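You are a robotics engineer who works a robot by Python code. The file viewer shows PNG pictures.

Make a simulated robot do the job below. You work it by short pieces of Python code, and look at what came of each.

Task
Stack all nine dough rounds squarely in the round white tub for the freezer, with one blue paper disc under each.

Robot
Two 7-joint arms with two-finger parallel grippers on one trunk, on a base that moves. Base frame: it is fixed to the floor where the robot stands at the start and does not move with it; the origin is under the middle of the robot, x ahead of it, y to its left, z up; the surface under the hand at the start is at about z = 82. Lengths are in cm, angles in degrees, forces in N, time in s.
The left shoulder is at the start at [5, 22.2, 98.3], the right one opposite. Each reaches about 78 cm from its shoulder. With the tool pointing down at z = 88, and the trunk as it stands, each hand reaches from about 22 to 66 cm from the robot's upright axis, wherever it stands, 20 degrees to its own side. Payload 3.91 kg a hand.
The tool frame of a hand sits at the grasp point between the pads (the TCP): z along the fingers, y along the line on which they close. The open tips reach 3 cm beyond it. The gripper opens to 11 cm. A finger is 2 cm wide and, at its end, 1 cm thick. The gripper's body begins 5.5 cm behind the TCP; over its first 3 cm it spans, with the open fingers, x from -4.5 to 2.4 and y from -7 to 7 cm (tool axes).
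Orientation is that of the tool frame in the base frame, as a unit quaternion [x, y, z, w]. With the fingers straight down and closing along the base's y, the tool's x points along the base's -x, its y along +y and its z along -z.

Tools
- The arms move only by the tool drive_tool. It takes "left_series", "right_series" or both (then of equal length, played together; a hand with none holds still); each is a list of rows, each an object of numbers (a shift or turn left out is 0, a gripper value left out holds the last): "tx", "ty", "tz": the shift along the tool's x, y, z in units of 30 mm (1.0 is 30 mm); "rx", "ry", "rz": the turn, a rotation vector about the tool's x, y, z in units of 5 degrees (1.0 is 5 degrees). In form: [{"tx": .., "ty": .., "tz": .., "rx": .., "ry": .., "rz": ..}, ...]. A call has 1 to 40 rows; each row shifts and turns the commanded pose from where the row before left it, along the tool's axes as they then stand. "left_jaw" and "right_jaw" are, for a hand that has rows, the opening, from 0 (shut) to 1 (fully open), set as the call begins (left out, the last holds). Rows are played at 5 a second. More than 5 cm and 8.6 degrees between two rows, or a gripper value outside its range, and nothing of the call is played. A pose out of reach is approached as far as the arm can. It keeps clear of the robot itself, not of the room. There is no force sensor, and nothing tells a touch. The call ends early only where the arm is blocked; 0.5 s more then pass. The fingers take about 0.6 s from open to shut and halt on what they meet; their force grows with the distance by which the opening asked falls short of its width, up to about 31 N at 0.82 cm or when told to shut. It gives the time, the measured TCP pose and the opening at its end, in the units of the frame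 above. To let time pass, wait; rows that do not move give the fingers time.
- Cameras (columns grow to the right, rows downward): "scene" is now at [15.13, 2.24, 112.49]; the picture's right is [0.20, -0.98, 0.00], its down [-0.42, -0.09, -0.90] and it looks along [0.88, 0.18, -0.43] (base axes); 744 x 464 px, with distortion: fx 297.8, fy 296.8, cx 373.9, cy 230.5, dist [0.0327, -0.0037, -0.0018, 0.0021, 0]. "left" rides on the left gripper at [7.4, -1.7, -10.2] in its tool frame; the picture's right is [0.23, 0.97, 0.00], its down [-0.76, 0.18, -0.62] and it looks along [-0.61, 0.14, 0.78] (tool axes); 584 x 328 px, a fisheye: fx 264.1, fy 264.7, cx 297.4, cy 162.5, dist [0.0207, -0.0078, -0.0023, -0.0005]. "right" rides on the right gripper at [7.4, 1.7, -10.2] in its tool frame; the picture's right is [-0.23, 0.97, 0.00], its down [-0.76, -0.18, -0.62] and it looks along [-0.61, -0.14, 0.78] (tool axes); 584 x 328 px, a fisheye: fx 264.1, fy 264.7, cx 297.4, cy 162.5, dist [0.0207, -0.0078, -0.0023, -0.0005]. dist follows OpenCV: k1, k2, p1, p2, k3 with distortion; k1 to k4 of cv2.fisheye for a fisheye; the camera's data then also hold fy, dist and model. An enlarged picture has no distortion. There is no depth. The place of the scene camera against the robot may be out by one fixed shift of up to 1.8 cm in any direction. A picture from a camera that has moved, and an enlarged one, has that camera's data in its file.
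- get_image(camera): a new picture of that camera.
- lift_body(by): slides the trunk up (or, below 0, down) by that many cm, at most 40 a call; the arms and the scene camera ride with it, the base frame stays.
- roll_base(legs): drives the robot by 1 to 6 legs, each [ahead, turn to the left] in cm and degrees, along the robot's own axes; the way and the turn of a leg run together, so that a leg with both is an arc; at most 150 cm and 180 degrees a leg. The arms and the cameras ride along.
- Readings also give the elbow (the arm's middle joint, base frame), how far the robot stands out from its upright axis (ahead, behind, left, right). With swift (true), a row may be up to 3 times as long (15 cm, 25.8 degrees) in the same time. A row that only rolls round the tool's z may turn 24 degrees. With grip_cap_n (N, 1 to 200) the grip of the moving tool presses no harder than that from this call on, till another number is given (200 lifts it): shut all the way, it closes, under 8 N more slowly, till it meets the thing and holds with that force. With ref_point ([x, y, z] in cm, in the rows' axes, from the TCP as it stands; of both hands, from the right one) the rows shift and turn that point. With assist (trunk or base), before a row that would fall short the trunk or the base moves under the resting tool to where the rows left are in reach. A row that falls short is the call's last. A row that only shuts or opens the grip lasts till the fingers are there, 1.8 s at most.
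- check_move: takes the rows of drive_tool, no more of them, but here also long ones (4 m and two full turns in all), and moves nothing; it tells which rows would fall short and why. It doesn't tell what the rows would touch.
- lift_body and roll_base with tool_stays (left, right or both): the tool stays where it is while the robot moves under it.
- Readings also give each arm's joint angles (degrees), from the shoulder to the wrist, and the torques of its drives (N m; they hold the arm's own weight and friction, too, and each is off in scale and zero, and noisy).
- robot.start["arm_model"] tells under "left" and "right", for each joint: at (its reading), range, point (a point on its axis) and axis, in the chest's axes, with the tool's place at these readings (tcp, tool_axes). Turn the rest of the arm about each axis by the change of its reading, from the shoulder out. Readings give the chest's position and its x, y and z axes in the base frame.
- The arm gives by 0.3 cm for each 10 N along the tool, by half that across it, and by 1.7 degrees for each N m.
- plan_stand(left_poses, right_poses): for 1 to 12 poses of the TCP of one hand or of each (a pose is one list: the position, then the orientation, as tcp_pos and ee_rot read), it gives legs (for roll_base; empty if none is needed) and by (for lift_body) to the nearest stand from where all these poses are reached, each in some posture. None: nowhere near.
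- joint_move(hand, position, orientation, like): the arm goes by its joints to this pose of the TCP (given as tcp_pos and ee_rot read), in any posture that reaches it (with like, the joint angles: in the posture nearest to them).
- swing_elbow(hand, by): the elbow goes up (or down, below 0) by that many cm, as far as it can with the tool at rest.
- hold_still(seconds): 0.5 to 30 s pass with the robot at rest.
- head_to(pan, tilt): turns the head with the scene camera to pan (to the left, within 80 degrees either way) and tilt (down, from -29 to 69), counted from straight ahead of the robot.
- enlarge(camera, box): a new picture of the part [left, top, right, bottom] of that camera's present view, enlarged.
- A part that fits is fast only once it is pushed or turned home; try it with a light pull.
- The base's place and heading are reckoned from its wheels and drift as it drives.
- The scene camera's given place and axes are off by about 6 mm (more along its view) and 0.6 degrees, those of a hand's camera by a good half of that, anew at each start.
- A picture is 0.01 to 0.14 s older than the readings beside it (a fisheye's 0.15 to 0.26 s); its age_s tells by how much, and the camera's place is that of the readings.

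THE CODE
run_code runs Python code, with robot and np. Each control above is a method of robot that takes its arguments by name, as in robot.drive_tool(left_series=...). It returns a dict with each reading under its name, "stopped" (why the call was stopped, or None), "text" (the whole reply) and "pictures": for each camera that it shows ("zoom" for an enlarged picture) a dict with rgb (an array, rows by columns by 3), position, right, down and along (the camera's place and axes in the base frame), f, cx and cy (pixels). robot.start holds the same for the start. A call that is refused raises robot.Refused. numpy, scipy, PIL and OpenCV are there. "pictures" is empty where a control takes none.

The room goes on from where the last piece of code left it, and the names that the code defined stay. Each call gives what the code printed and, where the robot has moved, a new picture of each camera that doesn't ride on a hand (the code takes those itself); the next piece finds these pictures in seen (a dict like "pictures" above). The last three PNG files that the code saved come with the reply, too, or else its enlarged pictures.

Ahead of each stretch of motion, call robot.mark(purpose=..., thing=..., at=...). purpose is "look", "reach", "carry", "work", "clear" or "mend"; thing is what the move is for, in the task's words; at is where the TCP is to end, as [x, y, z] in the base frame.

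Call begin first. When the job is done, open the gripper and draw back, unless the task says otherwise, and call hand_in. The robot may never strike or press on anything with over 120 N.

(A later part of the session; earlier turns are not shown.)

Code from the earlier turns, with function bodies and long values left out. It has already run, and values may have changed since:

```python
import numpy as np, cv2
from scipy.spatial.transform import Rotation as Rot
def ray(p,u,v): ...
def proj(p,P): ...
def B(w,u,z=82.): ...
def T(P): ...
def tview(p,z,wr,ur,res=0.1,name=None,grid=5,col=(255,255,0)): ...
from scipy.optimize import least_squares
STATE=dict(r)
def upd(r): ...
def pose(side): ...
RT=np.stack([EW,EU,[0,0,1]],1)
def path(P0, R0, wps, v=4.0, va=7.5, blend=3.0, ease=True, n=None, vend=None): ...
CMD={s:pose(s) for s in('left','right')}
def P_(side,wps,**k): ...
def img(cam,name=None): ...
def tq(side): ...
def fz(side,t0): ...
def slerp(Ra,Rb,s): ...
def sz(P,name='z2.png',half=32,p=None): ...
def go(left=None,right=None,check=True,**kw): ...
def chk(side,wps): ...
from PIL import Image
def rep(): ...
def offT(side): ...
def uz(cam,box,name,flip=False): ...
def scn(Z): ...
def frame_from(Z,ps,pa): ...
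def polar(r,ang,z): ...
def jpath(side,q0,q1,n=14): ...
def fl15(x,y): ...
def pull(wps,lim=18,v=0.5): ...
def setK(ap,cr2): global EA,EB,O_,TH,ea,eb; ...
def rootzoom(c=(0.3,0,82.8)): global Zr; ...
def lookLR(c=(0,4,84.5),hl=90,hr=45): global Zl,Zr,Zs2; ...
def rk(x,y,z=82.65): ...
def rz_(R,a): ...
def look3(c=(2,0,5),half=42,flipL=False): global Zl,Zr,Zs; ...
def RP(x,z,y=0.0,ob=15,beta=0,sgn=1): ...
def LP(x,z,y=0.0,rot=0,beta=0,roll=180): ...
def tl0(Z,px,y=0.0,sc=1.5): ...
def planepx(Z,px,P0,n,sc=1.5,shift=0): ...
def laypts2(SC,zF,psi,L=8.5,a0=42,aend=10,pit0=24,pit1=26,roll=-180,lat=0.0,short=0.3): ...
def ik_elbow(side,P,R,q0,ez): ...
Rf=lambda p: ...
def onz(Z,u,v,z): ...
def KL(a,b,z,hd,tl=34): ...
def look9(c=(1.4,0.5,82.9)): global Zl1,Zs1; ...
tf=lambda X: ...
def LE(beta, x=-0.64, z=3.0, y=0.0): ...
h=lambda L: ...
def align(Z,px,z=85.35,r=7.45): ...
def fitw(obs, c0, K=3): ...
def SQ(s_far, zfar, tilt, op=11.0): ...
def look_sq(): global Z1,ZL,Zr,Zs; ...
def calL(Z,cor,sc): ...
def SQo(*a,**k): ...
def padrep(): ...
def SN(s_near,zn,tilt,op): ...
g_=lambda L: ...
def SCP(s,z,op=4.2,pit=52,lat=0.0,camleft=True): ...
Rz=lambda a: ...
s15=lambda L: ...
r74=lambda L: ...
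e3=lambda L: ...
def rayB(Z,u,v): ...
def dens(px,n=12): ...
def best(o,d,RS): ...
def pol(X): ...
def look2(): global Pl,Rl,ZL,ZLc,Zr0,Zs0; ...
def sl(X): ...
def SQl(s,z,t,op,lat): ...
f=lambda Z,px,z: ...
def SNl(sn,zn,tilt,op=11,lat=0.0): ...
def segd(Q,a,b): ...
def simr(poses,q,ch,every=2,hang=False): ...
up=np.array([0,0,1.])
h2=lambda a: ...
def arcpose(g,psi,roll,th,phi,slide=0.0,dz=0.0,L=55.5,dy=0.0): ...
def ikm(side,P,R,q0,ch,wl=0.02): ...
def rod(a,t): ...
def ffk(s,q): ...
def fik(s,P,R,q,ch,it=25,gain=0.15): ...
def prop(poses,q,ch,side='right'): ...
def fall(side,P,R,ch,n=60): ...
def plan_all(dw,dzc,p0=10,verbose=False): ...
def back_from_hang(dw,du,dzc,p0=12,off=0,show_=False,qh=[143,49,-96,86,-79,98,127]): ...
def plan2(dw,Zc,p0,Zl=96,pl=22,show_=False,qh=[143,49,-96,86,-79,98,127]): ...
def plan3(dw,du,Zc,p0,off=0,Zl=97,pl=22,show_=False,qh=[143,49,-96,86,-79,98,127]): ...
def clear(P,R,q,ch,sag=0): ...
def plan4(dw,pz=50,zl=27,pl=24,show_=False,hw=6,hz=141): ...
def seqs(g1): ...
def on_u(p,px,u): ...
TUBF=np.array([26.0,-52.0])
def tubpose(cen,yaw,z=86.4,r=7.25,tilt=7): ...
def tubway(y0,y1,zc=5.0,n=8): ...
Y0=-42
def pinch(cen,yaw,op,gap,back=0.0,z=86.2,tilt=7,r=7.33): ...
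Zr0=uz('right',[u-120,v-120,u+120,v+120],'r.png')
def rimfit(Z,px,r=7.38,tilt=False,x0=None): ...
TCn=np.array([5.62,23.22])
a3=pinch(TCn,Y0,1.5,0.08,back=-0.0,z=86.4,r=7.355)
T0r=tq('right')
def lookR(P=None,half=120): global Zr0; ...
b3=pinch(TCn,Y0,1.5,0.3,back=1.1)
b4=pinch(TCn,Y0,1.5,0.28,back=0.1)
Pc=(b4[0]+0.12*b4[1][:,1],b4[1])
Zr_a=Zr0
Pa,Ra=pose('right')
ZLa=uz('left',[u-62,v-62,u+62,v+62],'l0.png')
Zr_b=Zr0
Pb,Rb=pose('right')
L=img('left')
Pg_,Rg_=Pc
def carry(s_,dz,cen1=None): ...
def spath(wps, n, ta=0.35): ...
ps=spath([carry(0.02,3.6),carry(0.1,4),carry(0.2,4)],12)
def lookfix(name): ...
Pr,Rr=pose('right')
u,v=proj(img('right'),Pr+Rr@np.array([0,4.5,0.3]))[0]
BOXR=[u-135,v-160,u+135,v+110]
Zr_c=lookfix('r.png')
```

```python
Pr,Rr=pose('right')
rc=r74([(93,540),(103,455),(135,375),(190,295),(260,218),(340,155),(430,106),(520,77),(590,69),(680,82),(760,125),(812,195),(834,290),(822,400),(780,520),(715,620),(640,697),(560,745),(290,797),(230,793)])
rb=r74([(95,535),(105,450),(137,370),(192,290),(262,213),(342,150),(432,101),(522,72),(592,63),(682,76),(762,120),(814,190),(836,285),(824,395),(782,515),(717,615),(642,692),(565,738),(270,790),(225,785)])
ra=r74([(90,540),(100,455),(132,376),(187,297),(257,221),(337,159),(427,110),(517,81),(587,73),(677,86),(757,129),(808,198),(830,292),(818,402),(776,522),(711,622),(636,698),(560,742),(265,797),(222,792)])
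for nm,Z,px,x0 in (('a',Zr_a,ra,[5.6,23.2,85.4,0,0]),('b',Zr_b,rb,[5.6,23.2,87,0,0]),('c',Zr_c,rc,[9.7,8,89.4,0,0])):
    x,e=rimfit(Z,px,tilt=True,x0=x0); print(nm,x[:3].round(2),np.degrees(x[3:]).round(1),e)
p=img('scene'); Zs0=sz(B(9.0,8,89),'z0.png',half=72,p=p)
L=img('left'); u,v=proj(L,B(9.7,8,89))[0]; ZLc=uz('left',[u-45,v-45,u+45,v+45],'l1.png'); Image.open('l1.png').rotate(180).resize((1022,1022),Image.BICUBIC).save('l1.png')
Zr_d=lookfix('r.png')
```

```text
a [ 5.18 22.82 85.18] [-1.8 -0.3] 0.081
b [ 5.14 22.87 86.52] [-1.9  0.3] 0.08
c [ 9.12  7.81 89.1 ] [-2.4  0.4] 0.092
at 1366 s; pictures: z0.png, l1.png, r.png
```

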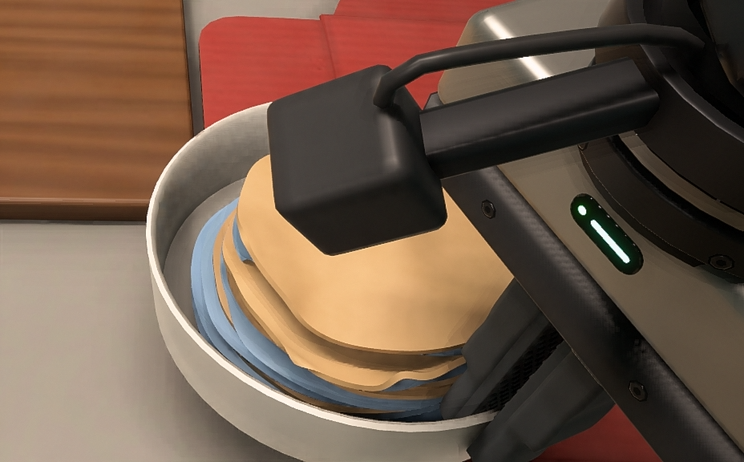

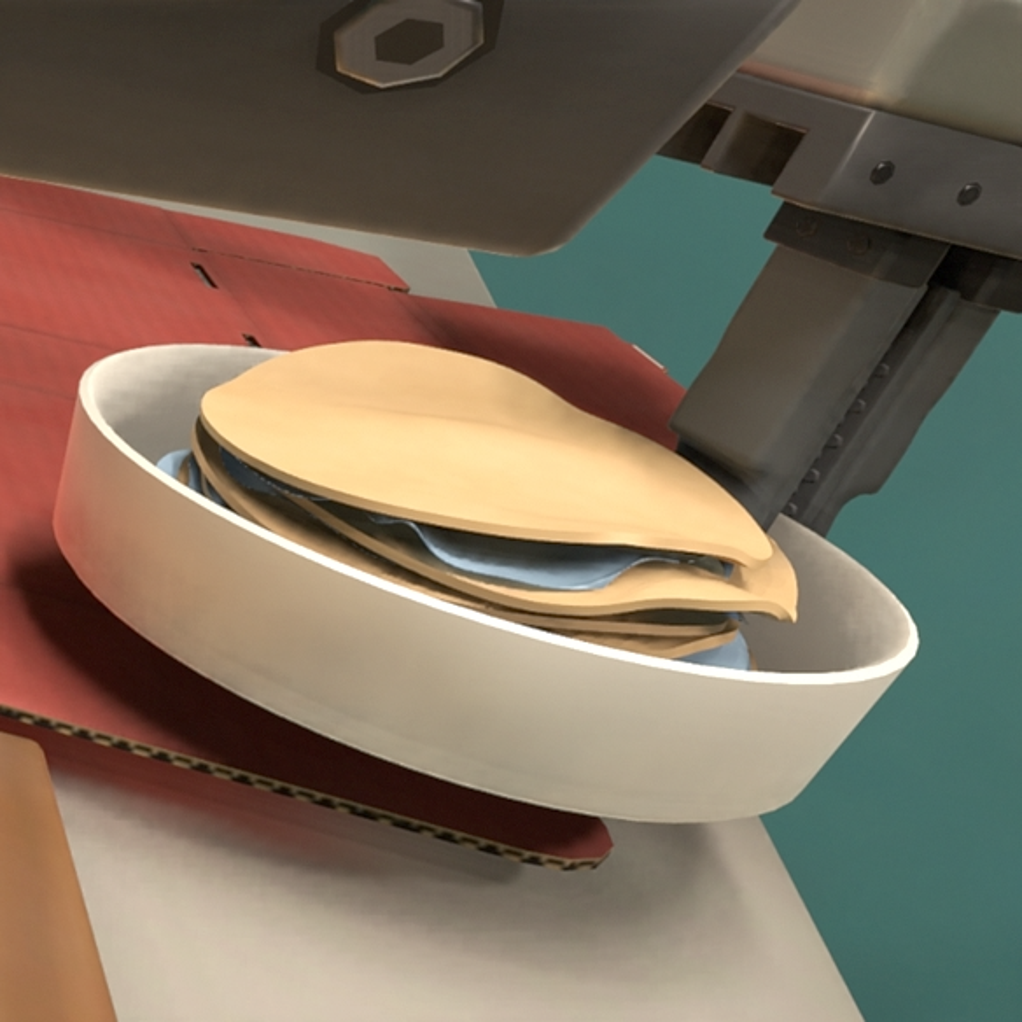

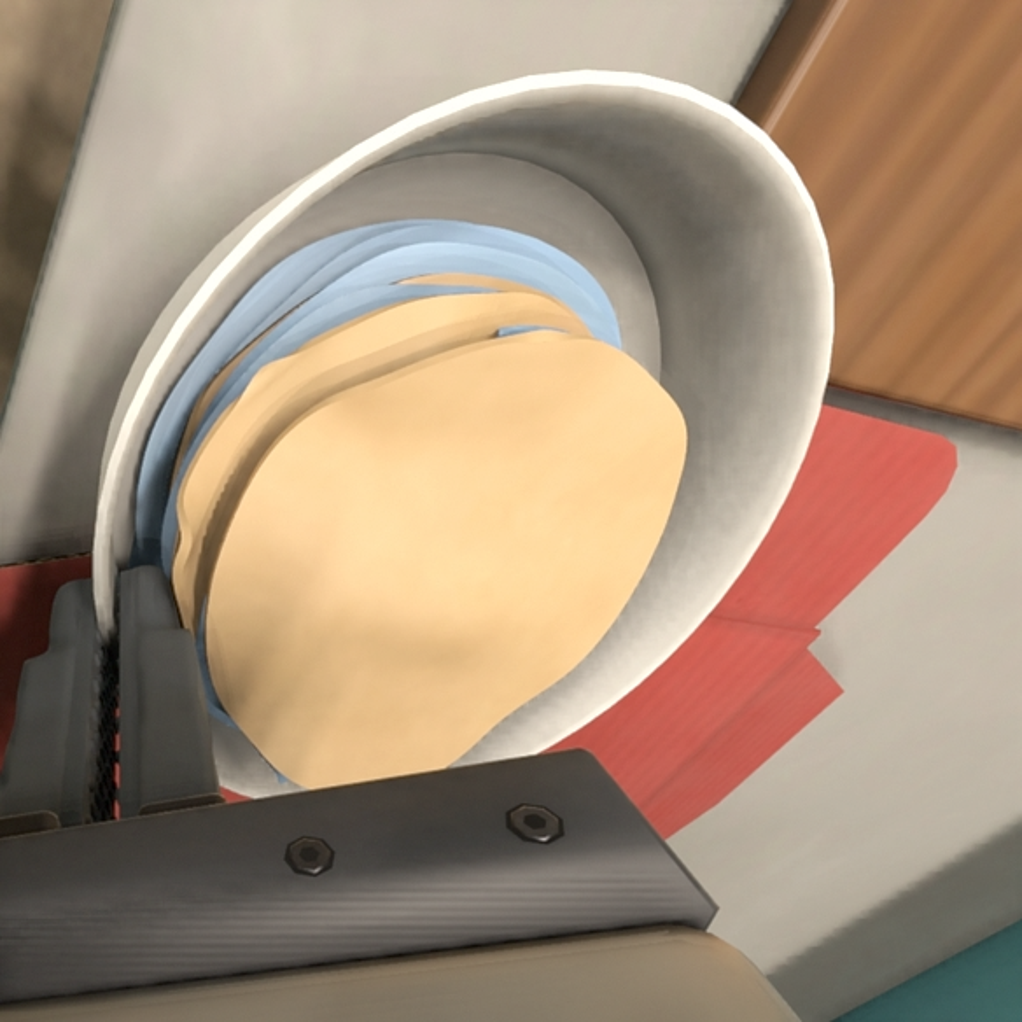

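```python
pc=[(80,380),(110,352),(170,344),(250,347),(800,520),(860,565),(905,610),(918,645),(890,675),(800,685),(700,675),(600,650),(500,622),(400,588),(300,550),(200,502),(130,455),(90,410)]
pc=[(584-u/1.75,584-v/1.75) for u,v in pc]
pa=[(171,238),(180,222),(210,215),(260,220),(320,238),(400,280),(470,335),(520,385),(539,415),(532,438),(505,447),(180,275),(220,325),(280,368)]
def rimfit2(obs,x0,r=7.38):
    th=np.linspace(0,2*np.pi,1440,endpoint=False)
    def f(x):
        Rt=Rot.from_rotvec([-x[4],x[3],0]).as_matrix(); Cc=x[:3]+np.c_[r*np.cos(th),r*np.sin(th),0*th]@Rt.T
        out=[]
        for Z,px in obs:
            uv=proj(Z,np.array([B(*q) for q in Cc[::4]])); n=len(uv); cen=uv.mean(0)
            for p_ in px:
                d=np.linalg.norm(uv-p_,axis=1); i=d.argmin(); t=uv[(i+1)%n]-uv[i-1]; t/=np.linalg.norm(t)
                out.append(np.cross(np.r_[t,0],np.r_[np.array(p_)-uv[i],0])[2])
        return out
    s=least_squares(f,x0,diff_step=1e-4,x_scale=[1,1,1,.05,.05]); return s.x[:3].round(2),np.degrees(s.x[3:]).round(1),round(float(np.sqrt(np.mean(s.fun**2))),2)
print('before lift',rimfit2([(ZLa,pa)],[5.6,23.2,85.4,0.01,0.01]))
print('now',rimfit2([(ZLc,pc)],[9.6,8,89.4,0.01,0.01]))
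print(T(ZLc['position']),T(ZLa['position']))
print('hand tilt vs command',np.degrees(Rot.from_matrix(RT.T@Rr@CMD['right'][1].T@RT).as_rotvec()).round(2))
```

```text
before lift (array([ 5.15, 23.05, 85.58]), array([-0.6,  0.7]), 1.92)
now (array([ 9.21,  8.13, 89.4 ]), array([-0.6,  0.5]), 1.18)
[ 17.78  54.17 103.62] [ 17.77  54.17 103.62]
hand tilt vs command [-0.15  0.01  0.31]
at 1366 s; pictures: none, as the robot has not moved
```

```python
u,v=proj(img('right'),Pr+Rr@np.array([0,1.0,2]))[0]; Zt=uz('right',[u-45,v-50,u+45,v+40],'z1.png'); Image.open('z1.png').resize((1022,1022),Image.BICUBIC).save('z1.png')
p=img('scene'); u,v=proj(p,Pr+Rr@np.array([0,1.0,2]))[0]; Zs=uz('scene',[u-55,v-45,u+45,v+25],'z0.png'); im=Image.open('z0.png'); im.resize((im.width*3//2,im.height*3//2),Image.BICUBIC).save('z0.png')
def tooltop(Z,Pr,Rr,px,zt):
    o=Rr.T@(np.array(Z['position'])-Pr); d=Rr.T@ray(Z,*px); n=Rr.T@up
    t=(zt-o@n)/(d@n); X=o+t*d; return X
for nm,(a,b,c_),zt in (('speck',((537,313),(537,313),(497,332)),-0.6),('r8 corner',((300,350),(296,352),(258,368)),-0.8),('r9 corner',((722,415),(724,415),(687,432)),-0.8),('r7 tip',((440,262),(437,261),(398,282)),-1.8)):
    A_=[tooltop(Z,P_r,R_r,r74([q])[0],zt) for Z,P_r,R_r,q in ((Zr_a,Pa,Ra,a),(Zr_b,Pb,Rb,b),(Zr_c,Pr,Rr,c_))]
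    print(nm,A_[0].round(2),(A_[1]-A_[0]).round(2),(A_[2]-A_[1]).round(2))
```

```text
speck [4.33 7.71 1.57] [ 0.05 -0.05 -0.03] [-0.1  -0.55 -0.08]
r8 corner [4.71 3.98 1.33] [ 0.04 -0.1  -0.04] [-0.05 -0.64 -0.1 ]
r9 corner [ 1.67 11.62  2.22] [ 0.05 -0.06 -0.03] [-0.17 -0.44 -0.05]
r7 tip [5.19 6.58 2.65] [ 0.07 -0.1  -0.04] [-0.1  -0.61 -0.1 ]
at 1366 s; pictures: z1.png, z0.png
```

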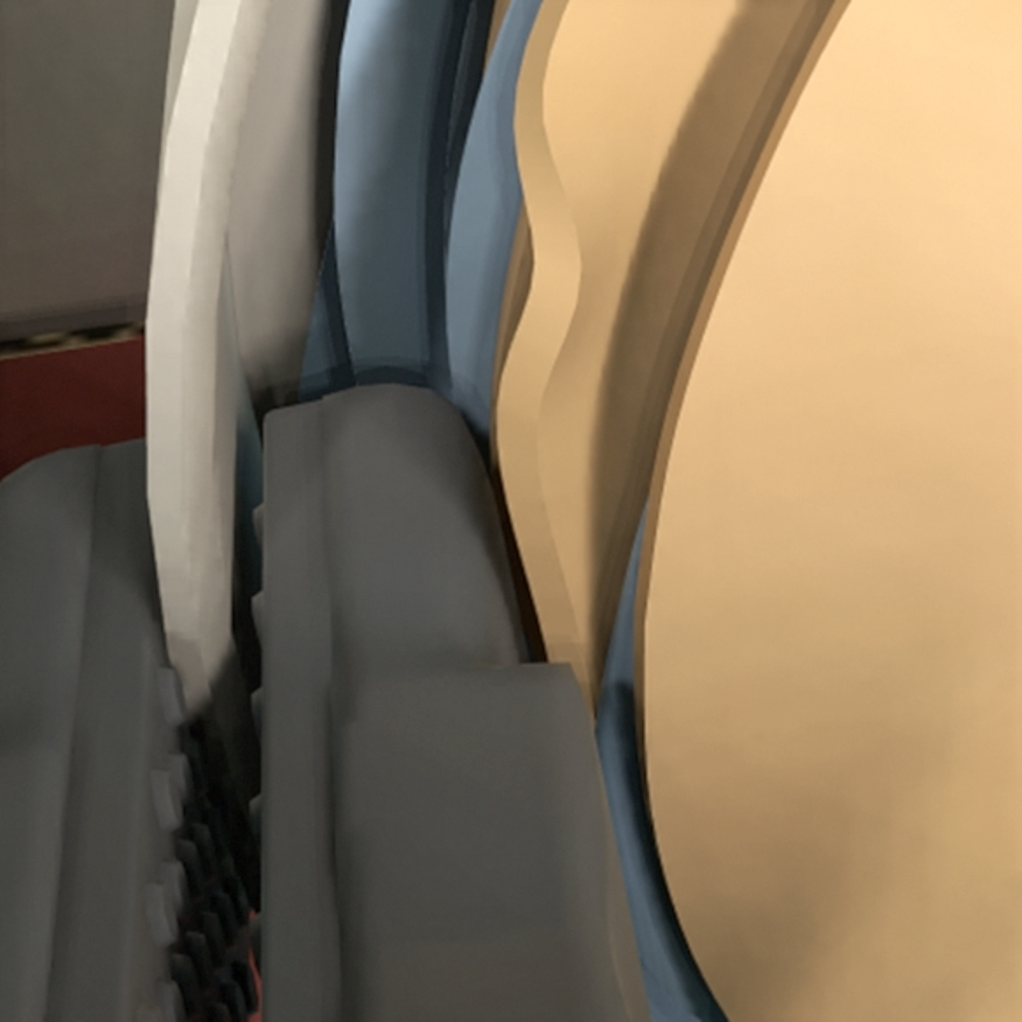

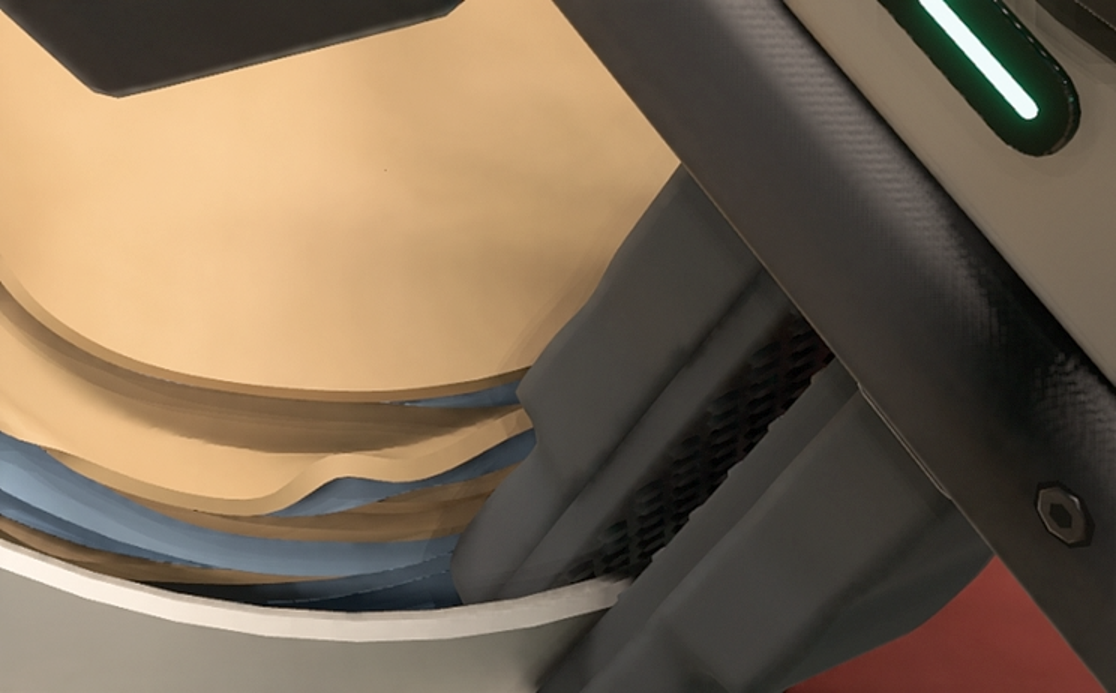

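```python
def carryT(s_,dz,tilt,cen1=None,az=0):
    P,R=carry(s_,dz,cen1); yh=R[:,1].copy(); yh[2]=0; yh/=np.linalg.norm(yh); yh=Rz(az)@yh
    return (P,Rot.from_rotvec(np.cross(up,yh)*np.radians(tilt)).as_matrix()@R)
ps=spath([carryT(0.23,4.1,2.5),carryT(0.38,4.2,2.5)],10)
print(np.round([np.linalg.norm(b[0]-a[0]) for a,b in zip([CMD['right']]+ps,ps)],2))
t_=STATE['time']; go(right=ps,quiet=True); print(STATE['time']-t_,STATE['right_width'],offT('right'))
Image.open('r.png').save('r0.png'); Zr_e=lookfix('r.png'); Pe,Re=pose('right')
```

```text
[0.16 0.78 1.52 1.92 1.95 1.95 1.92 1.52 0.78 0.16]
Traceback (most recent call last):
  File "code679", line 6, in <module>
    t_=STATE['time']; go(right=ps,quiet=True); print(STATE['time']-t_,STATE['right_width'],offT('right'))
       ~~~~~^^^^^^^^
KeyError: 'time'
at 1366 s; pictures: none, as the robot has not moved
```

```python
r=go(right=ps,quiet=True); print([k for k in r if 't' in k][:6],STATE['right_width'],offT('right'))
Image.open('r.png').save('r0.png'); Zr_e=lookfix('r.png'); Pe,Re=pose('right')
```

```text
['stopped', 'text', 'time_s', 'left_tcp_pos', 'left_ee_rot', 'left_width'] 0.35 [-0.05 -0.11  0.18]
at 1369 s; pictures: scene, r0.png, r.png
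```

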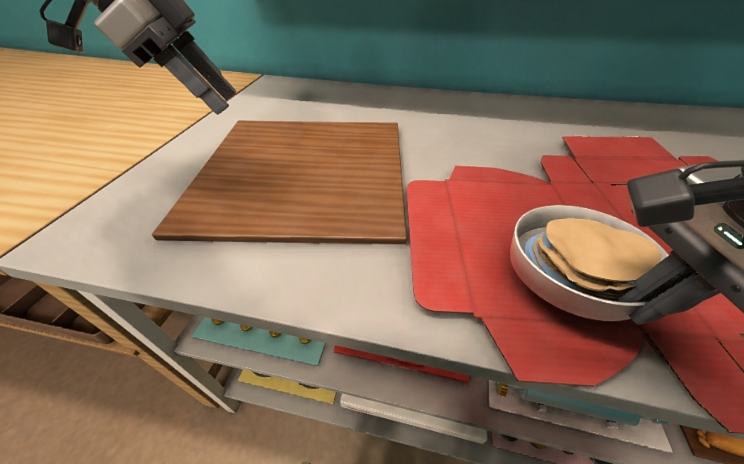

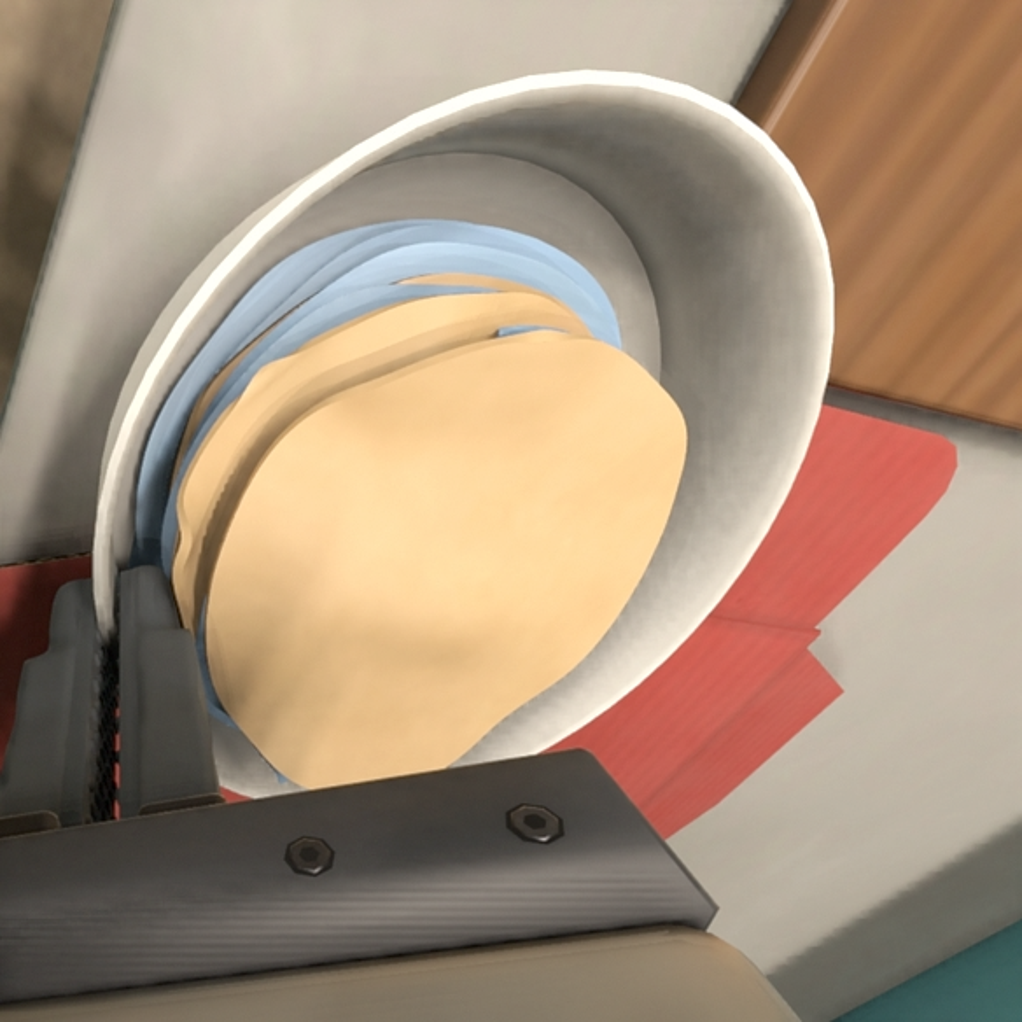

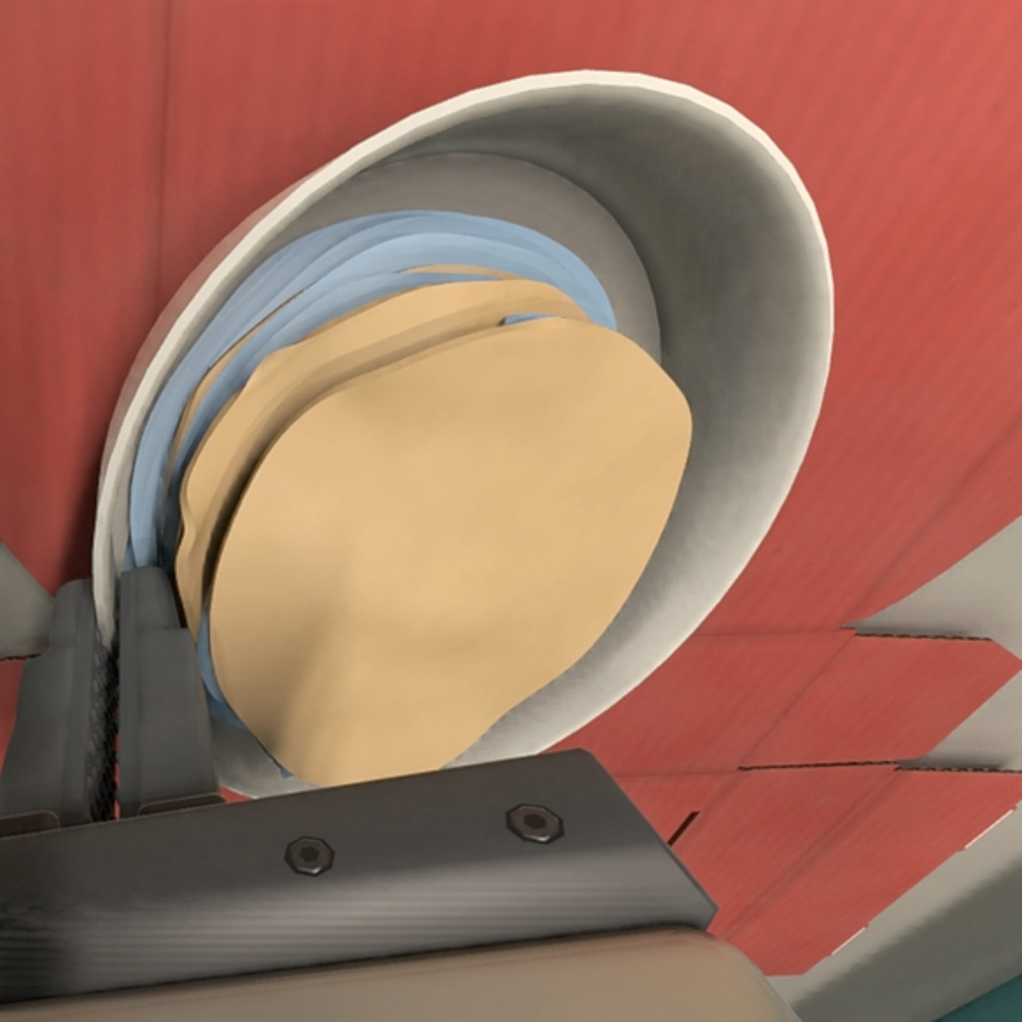

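```python
Pr,Rr=pose('right')
u,v=proj(img('right'),Pr+Rr@np.array([0,1.0,2]))[0]; Zt=uz('right',[u-45,v-50,u+45,v+40],'z1.png'); Image.open('z1.png').resize((1022,1022),Image.BICUBIC).save('z1.png')
p=img('scene'); u,v=proj(p,Pr+Rr@np.array([0,6.0,1.5]))[0]; Zs=uz('scene',[u-100,v-65,u+100,v+65],'z0.png'); im=Image.open('z0.png'); im.resize((im.width*3//2,im.height*3//2),Image.BICUBIC).save('z0.png')
for nm,(b,c_),zt in (('speck',((497,332),(503,319)),-0.6),('r8 corner',((258,368),(260,360)),-0.8),('r9 corner',((687,432),(692,418)),-0.8),('r7 tip',((398,282),(403,270)),-1.8)):
    print(nm,(tooltop(Zr_e,Pe,Re,r74([c_])[0],zt)-tooltop(Zr_e,Pe,Re,r74([b])[0],zt)).round(2))
```

```text
speck [0.16 0.07 0.01]
r8 corner [0.11 0.04 0.  ]
r9 corner [0.24 0.02 0.  ]
r7 tip [0.15 0.08 0.01]
at 1369 s; pictures: z1.png, z0.png
```

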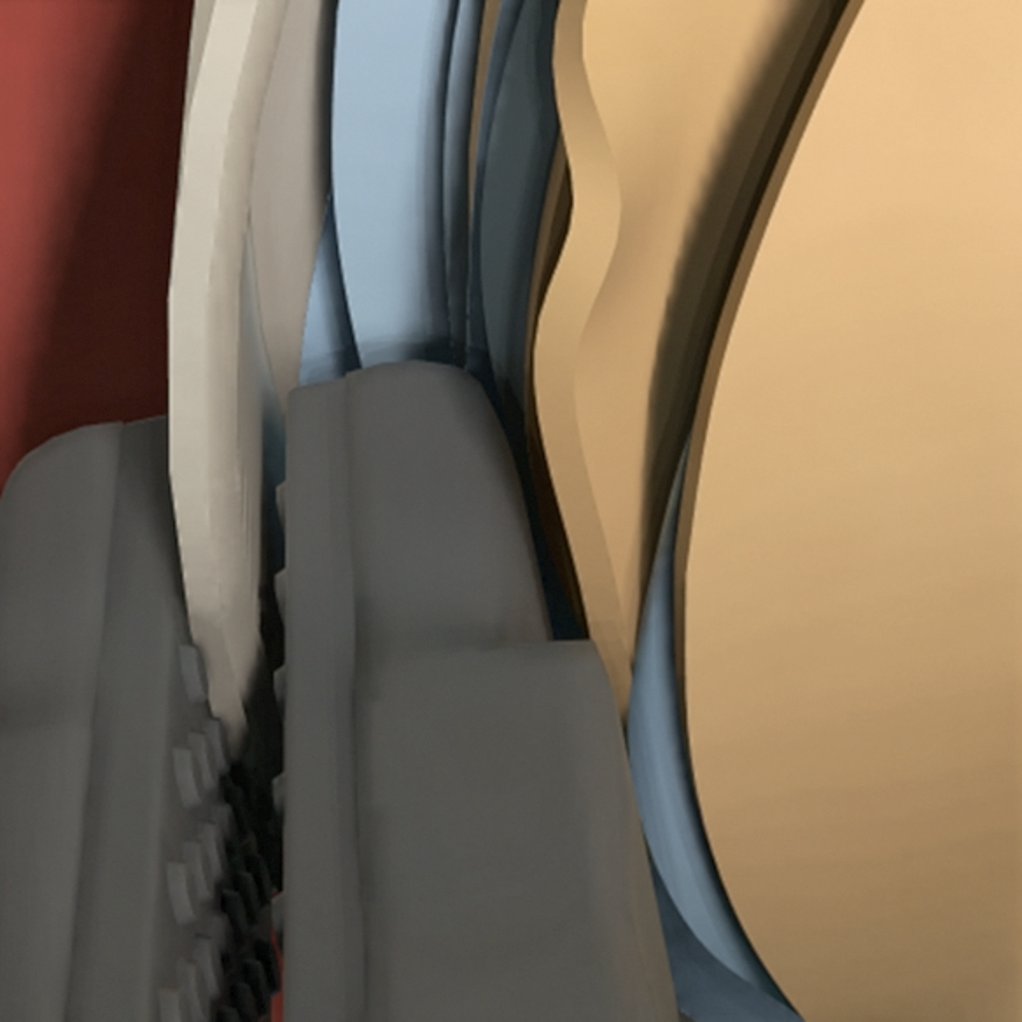

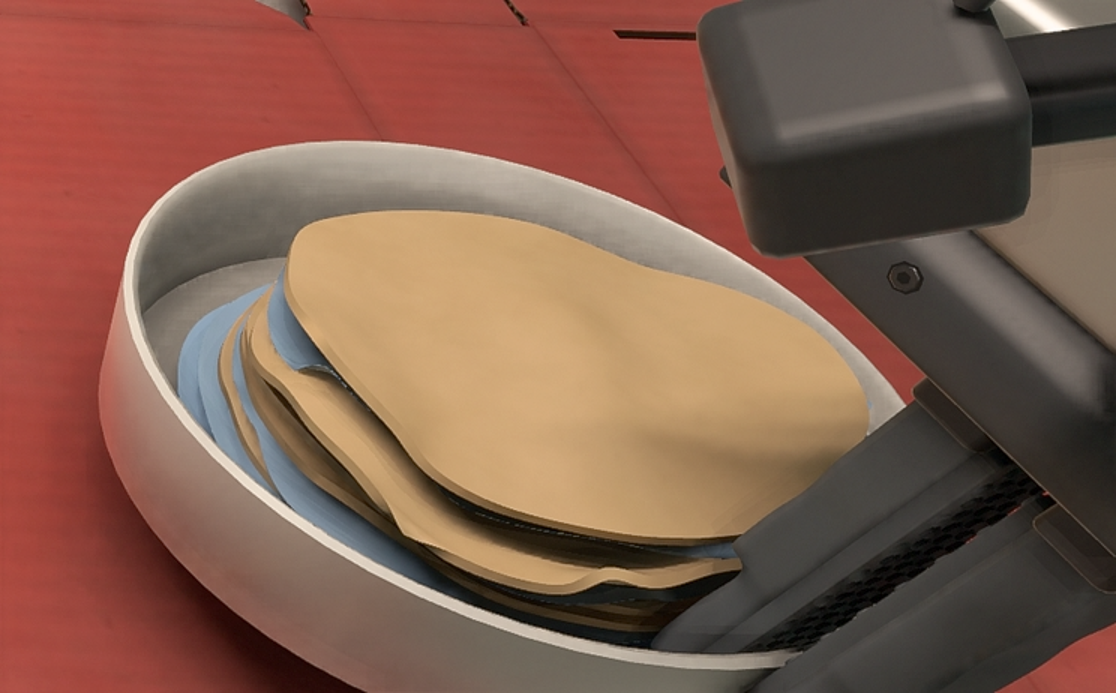

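```python
r=upd(robot.head_to(pan=-35,tilt=33))
ps=spath([carryT(0.44,4.6,5.5),carryT(0.68,4.6,5.5)],12)
print(np.round([np.linalg.norm(b[0]-a[0]) for a,b in zip([CMD['right']]+ps,ps)],2))
r=go(right=ps,quiet=True); print(STATE['right_width'],offT('right'))
Image.open('r.png').save('r0.png'); Zr_f=lookfix('r.png'); Pf,Rf=pose('right')
Pr,Rr=pose('right')
u,v=proj(img('right'),Pr+Rr@np.array([0,1.0,2]))[0]; BOXF=[u-45,v-50,u+45,v+40]; Zt=uz('right',BOXF,'z1.png'); Image.open('z1.png').resize((1022,1022),Image.BICUBIC).save('z1.png')
```

```text
[0.17 0.83 1.71 2.43 2.69 2.7  2.7  2.69 2.43 1.7  0.82 0.17]
0.35 [-0.26  0.13  0.24]
at 1374 s; pictures: scene, r0.png, r.png, z1.png
```

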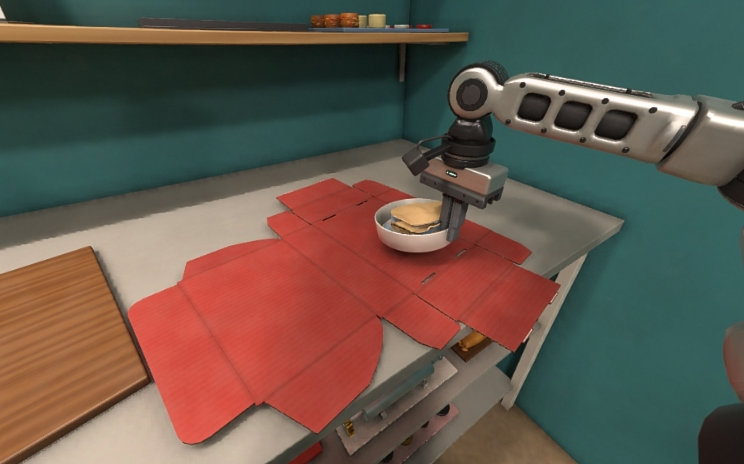

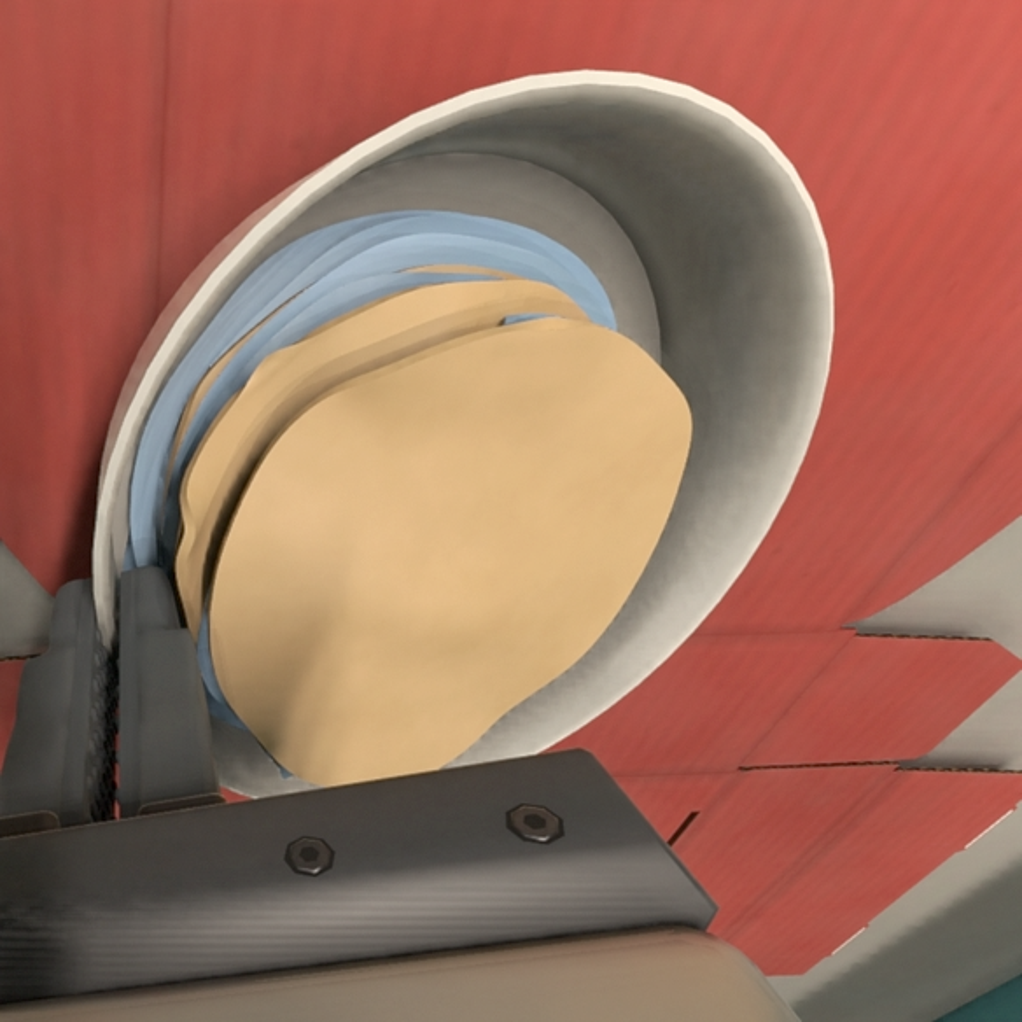

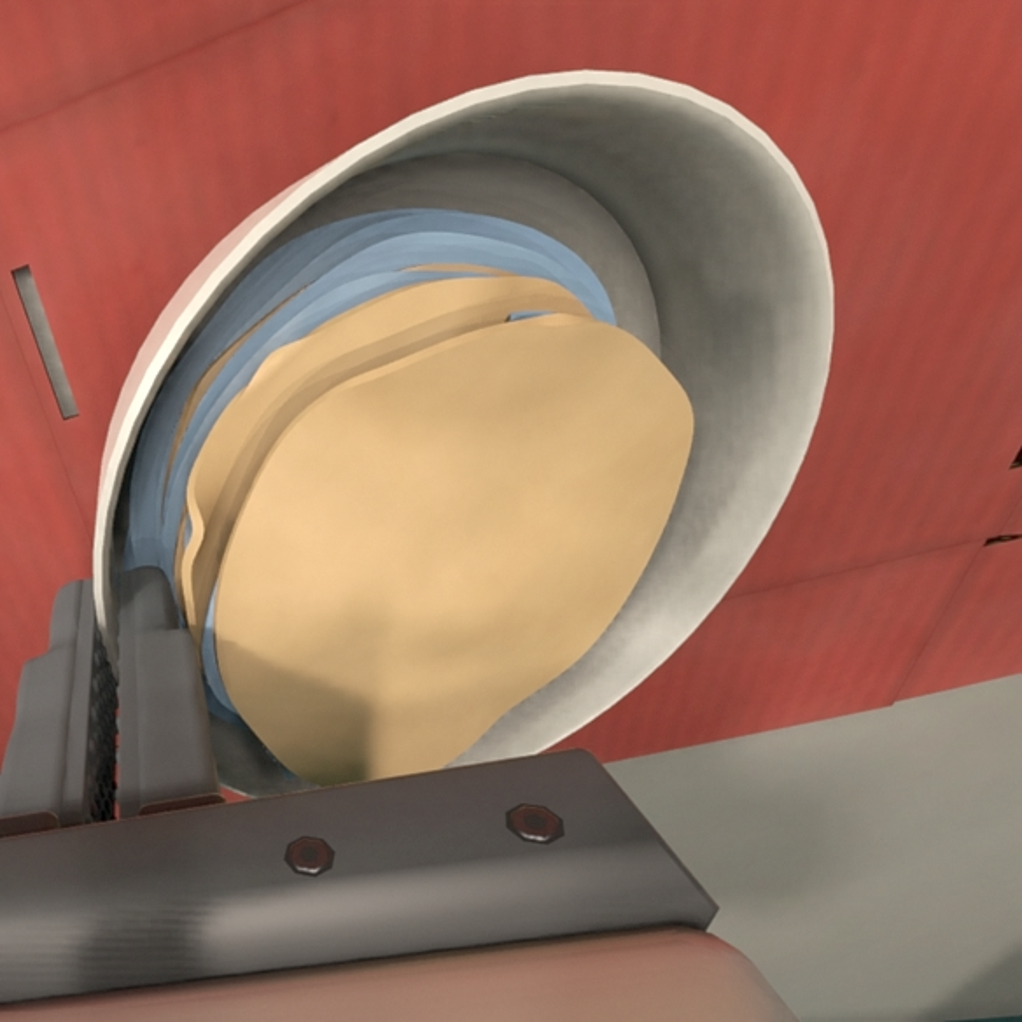

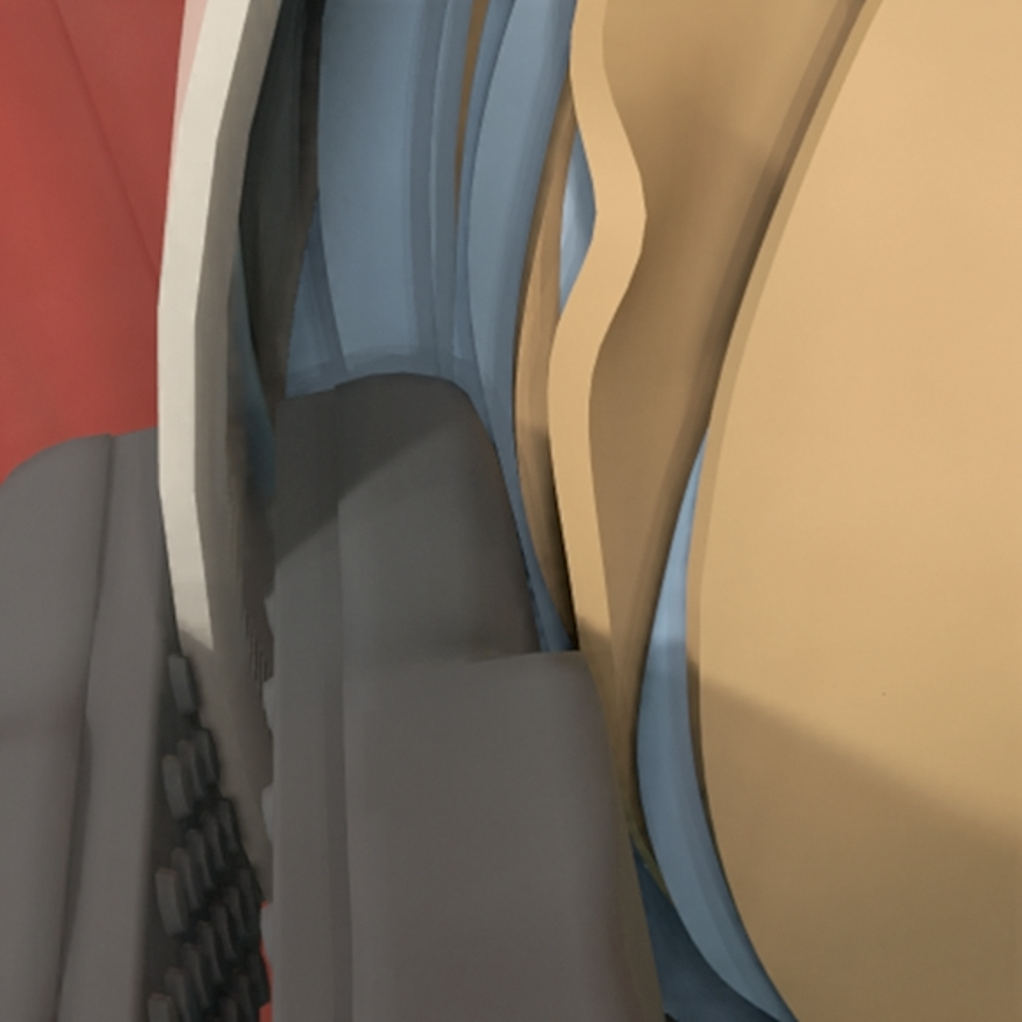

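```python
ps=spath([carryT(0.8,4.2,2.0),carryT(0.97,3.4,0.8),carryT(1.0,2.6,0.6)],13)
print(np.round([np.linalg.norm(b[0]-a[0]) for a,b in zip([CMD['right']]+ps,ps)],2))
r=go(right=ps,quiet=True); print(STATE['right_width'],offT('right'),STATE['right_joint angles'])
Zr_g=lookfix('r.png'); Pg2,Rg2=pose('right')
p=img('scene'); Zs0=sz(B(26,-50,85),'z0.png',half=40,p=p)
R9=img('right'); im=tview(R9,82.3,(10,42),(-64,-30),0.05,'t.png',2,col=(0,0,255))
```

```text
[0.15 0.73 1.53 2.27 2.66 2.69 2.69 2.69 2.65 2.25 1.51 0.72 0.15]
0.38 [-0.09  0.04  0.1 ] [107.2, 67.6, -108.5, 47.7, 97.5, -86.0, 81.8]
at 1377 s; pictures: scene, r.png, z0.png, t.png
```

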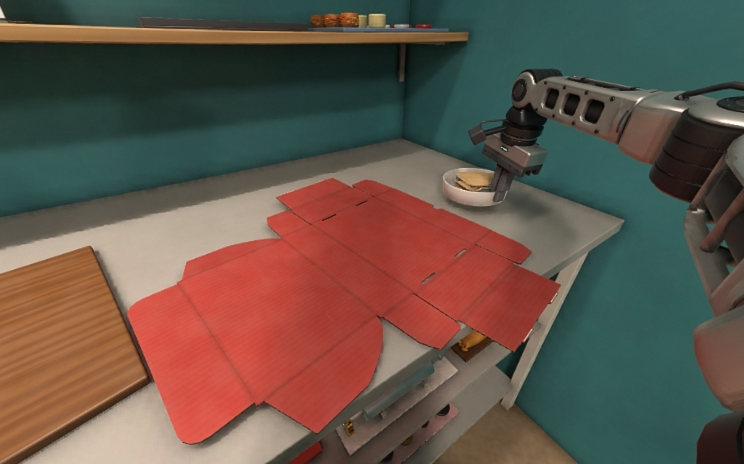

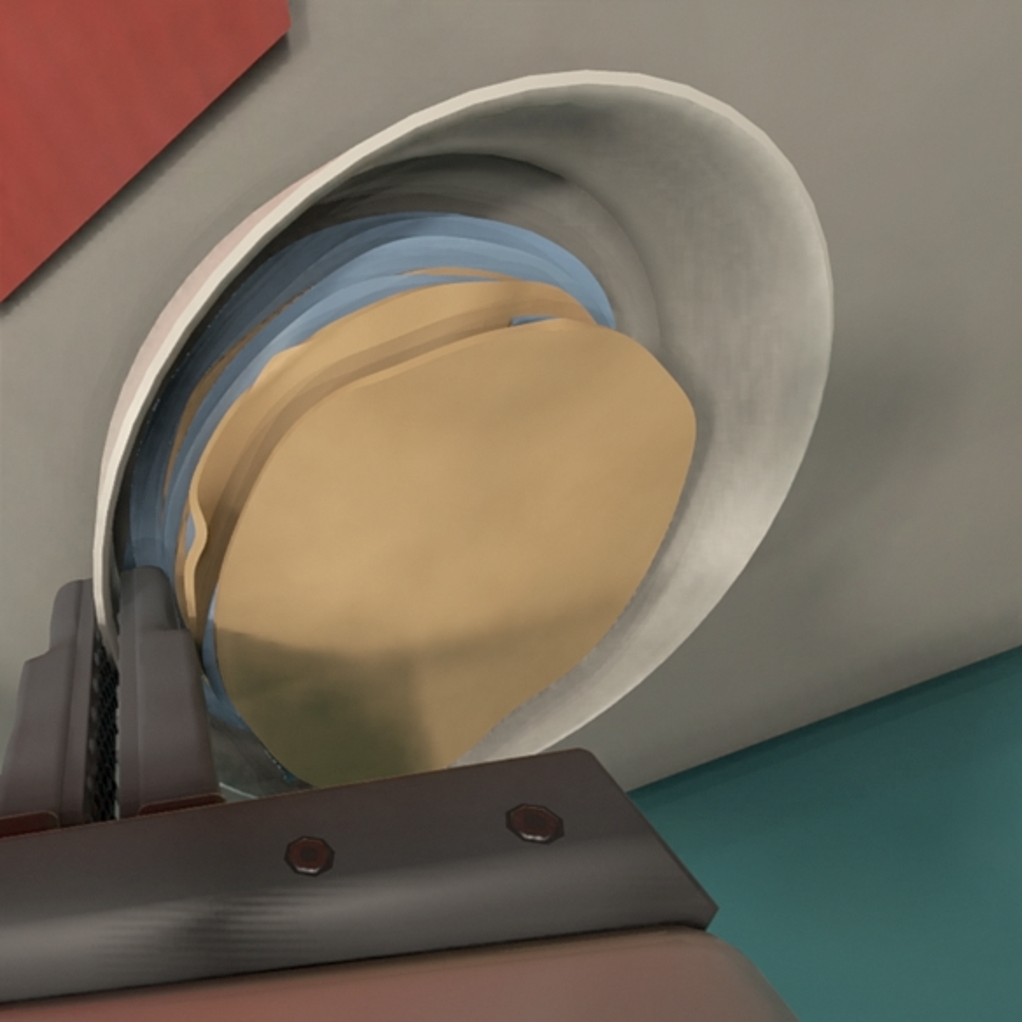

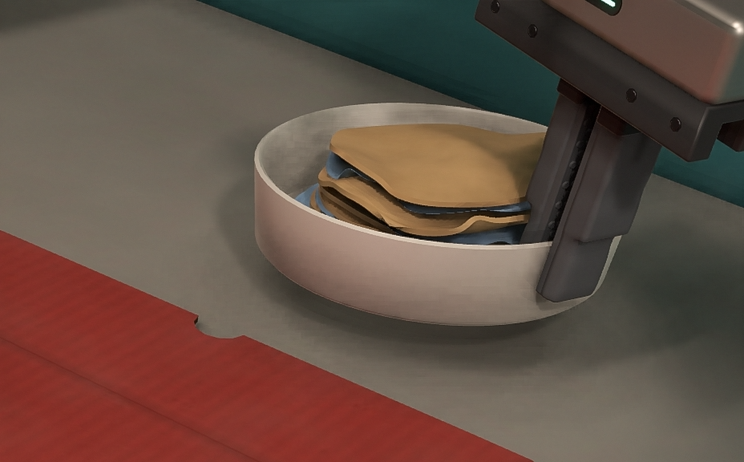

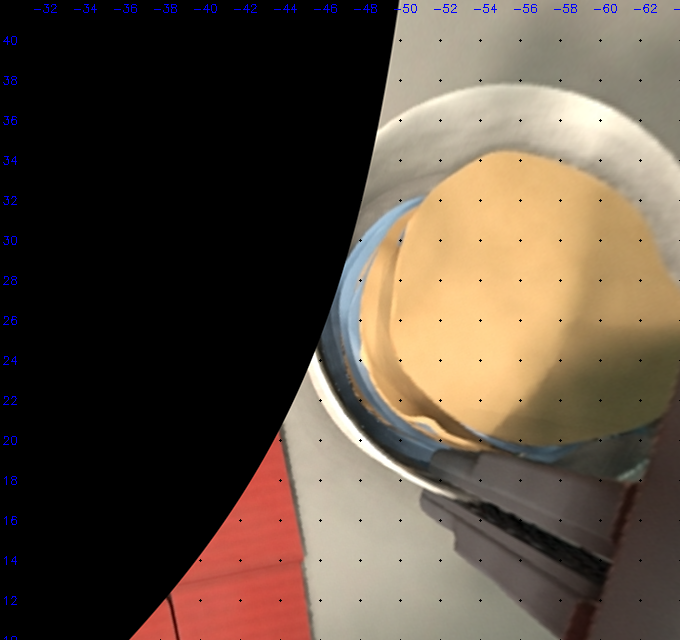

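```python
T1r=tq('right')
ps=spath([carryT(1.0,0.05,0.0)],6)
r=go(right=ps,quiet=True); print(STATE['right_width'],offT('right'),fz('right',T1r),T(pose('right')[0]))
Image.open('r.png').save('r0.png'); Zr_h=lookfix('r.png'); Ph,Rh_=pose('right')
p=img('scene'); Zs0=sz(B(26,-51,84),'z0.png',half=32,p=p)
```

```text
0.38 [-0.09  0.11  0.25] [ 1.3 -0.3  2.3] [ 18.53 -50.32  86.57]
at 1378 s; pictures: scene, r0.png, r.png, z0.png
```

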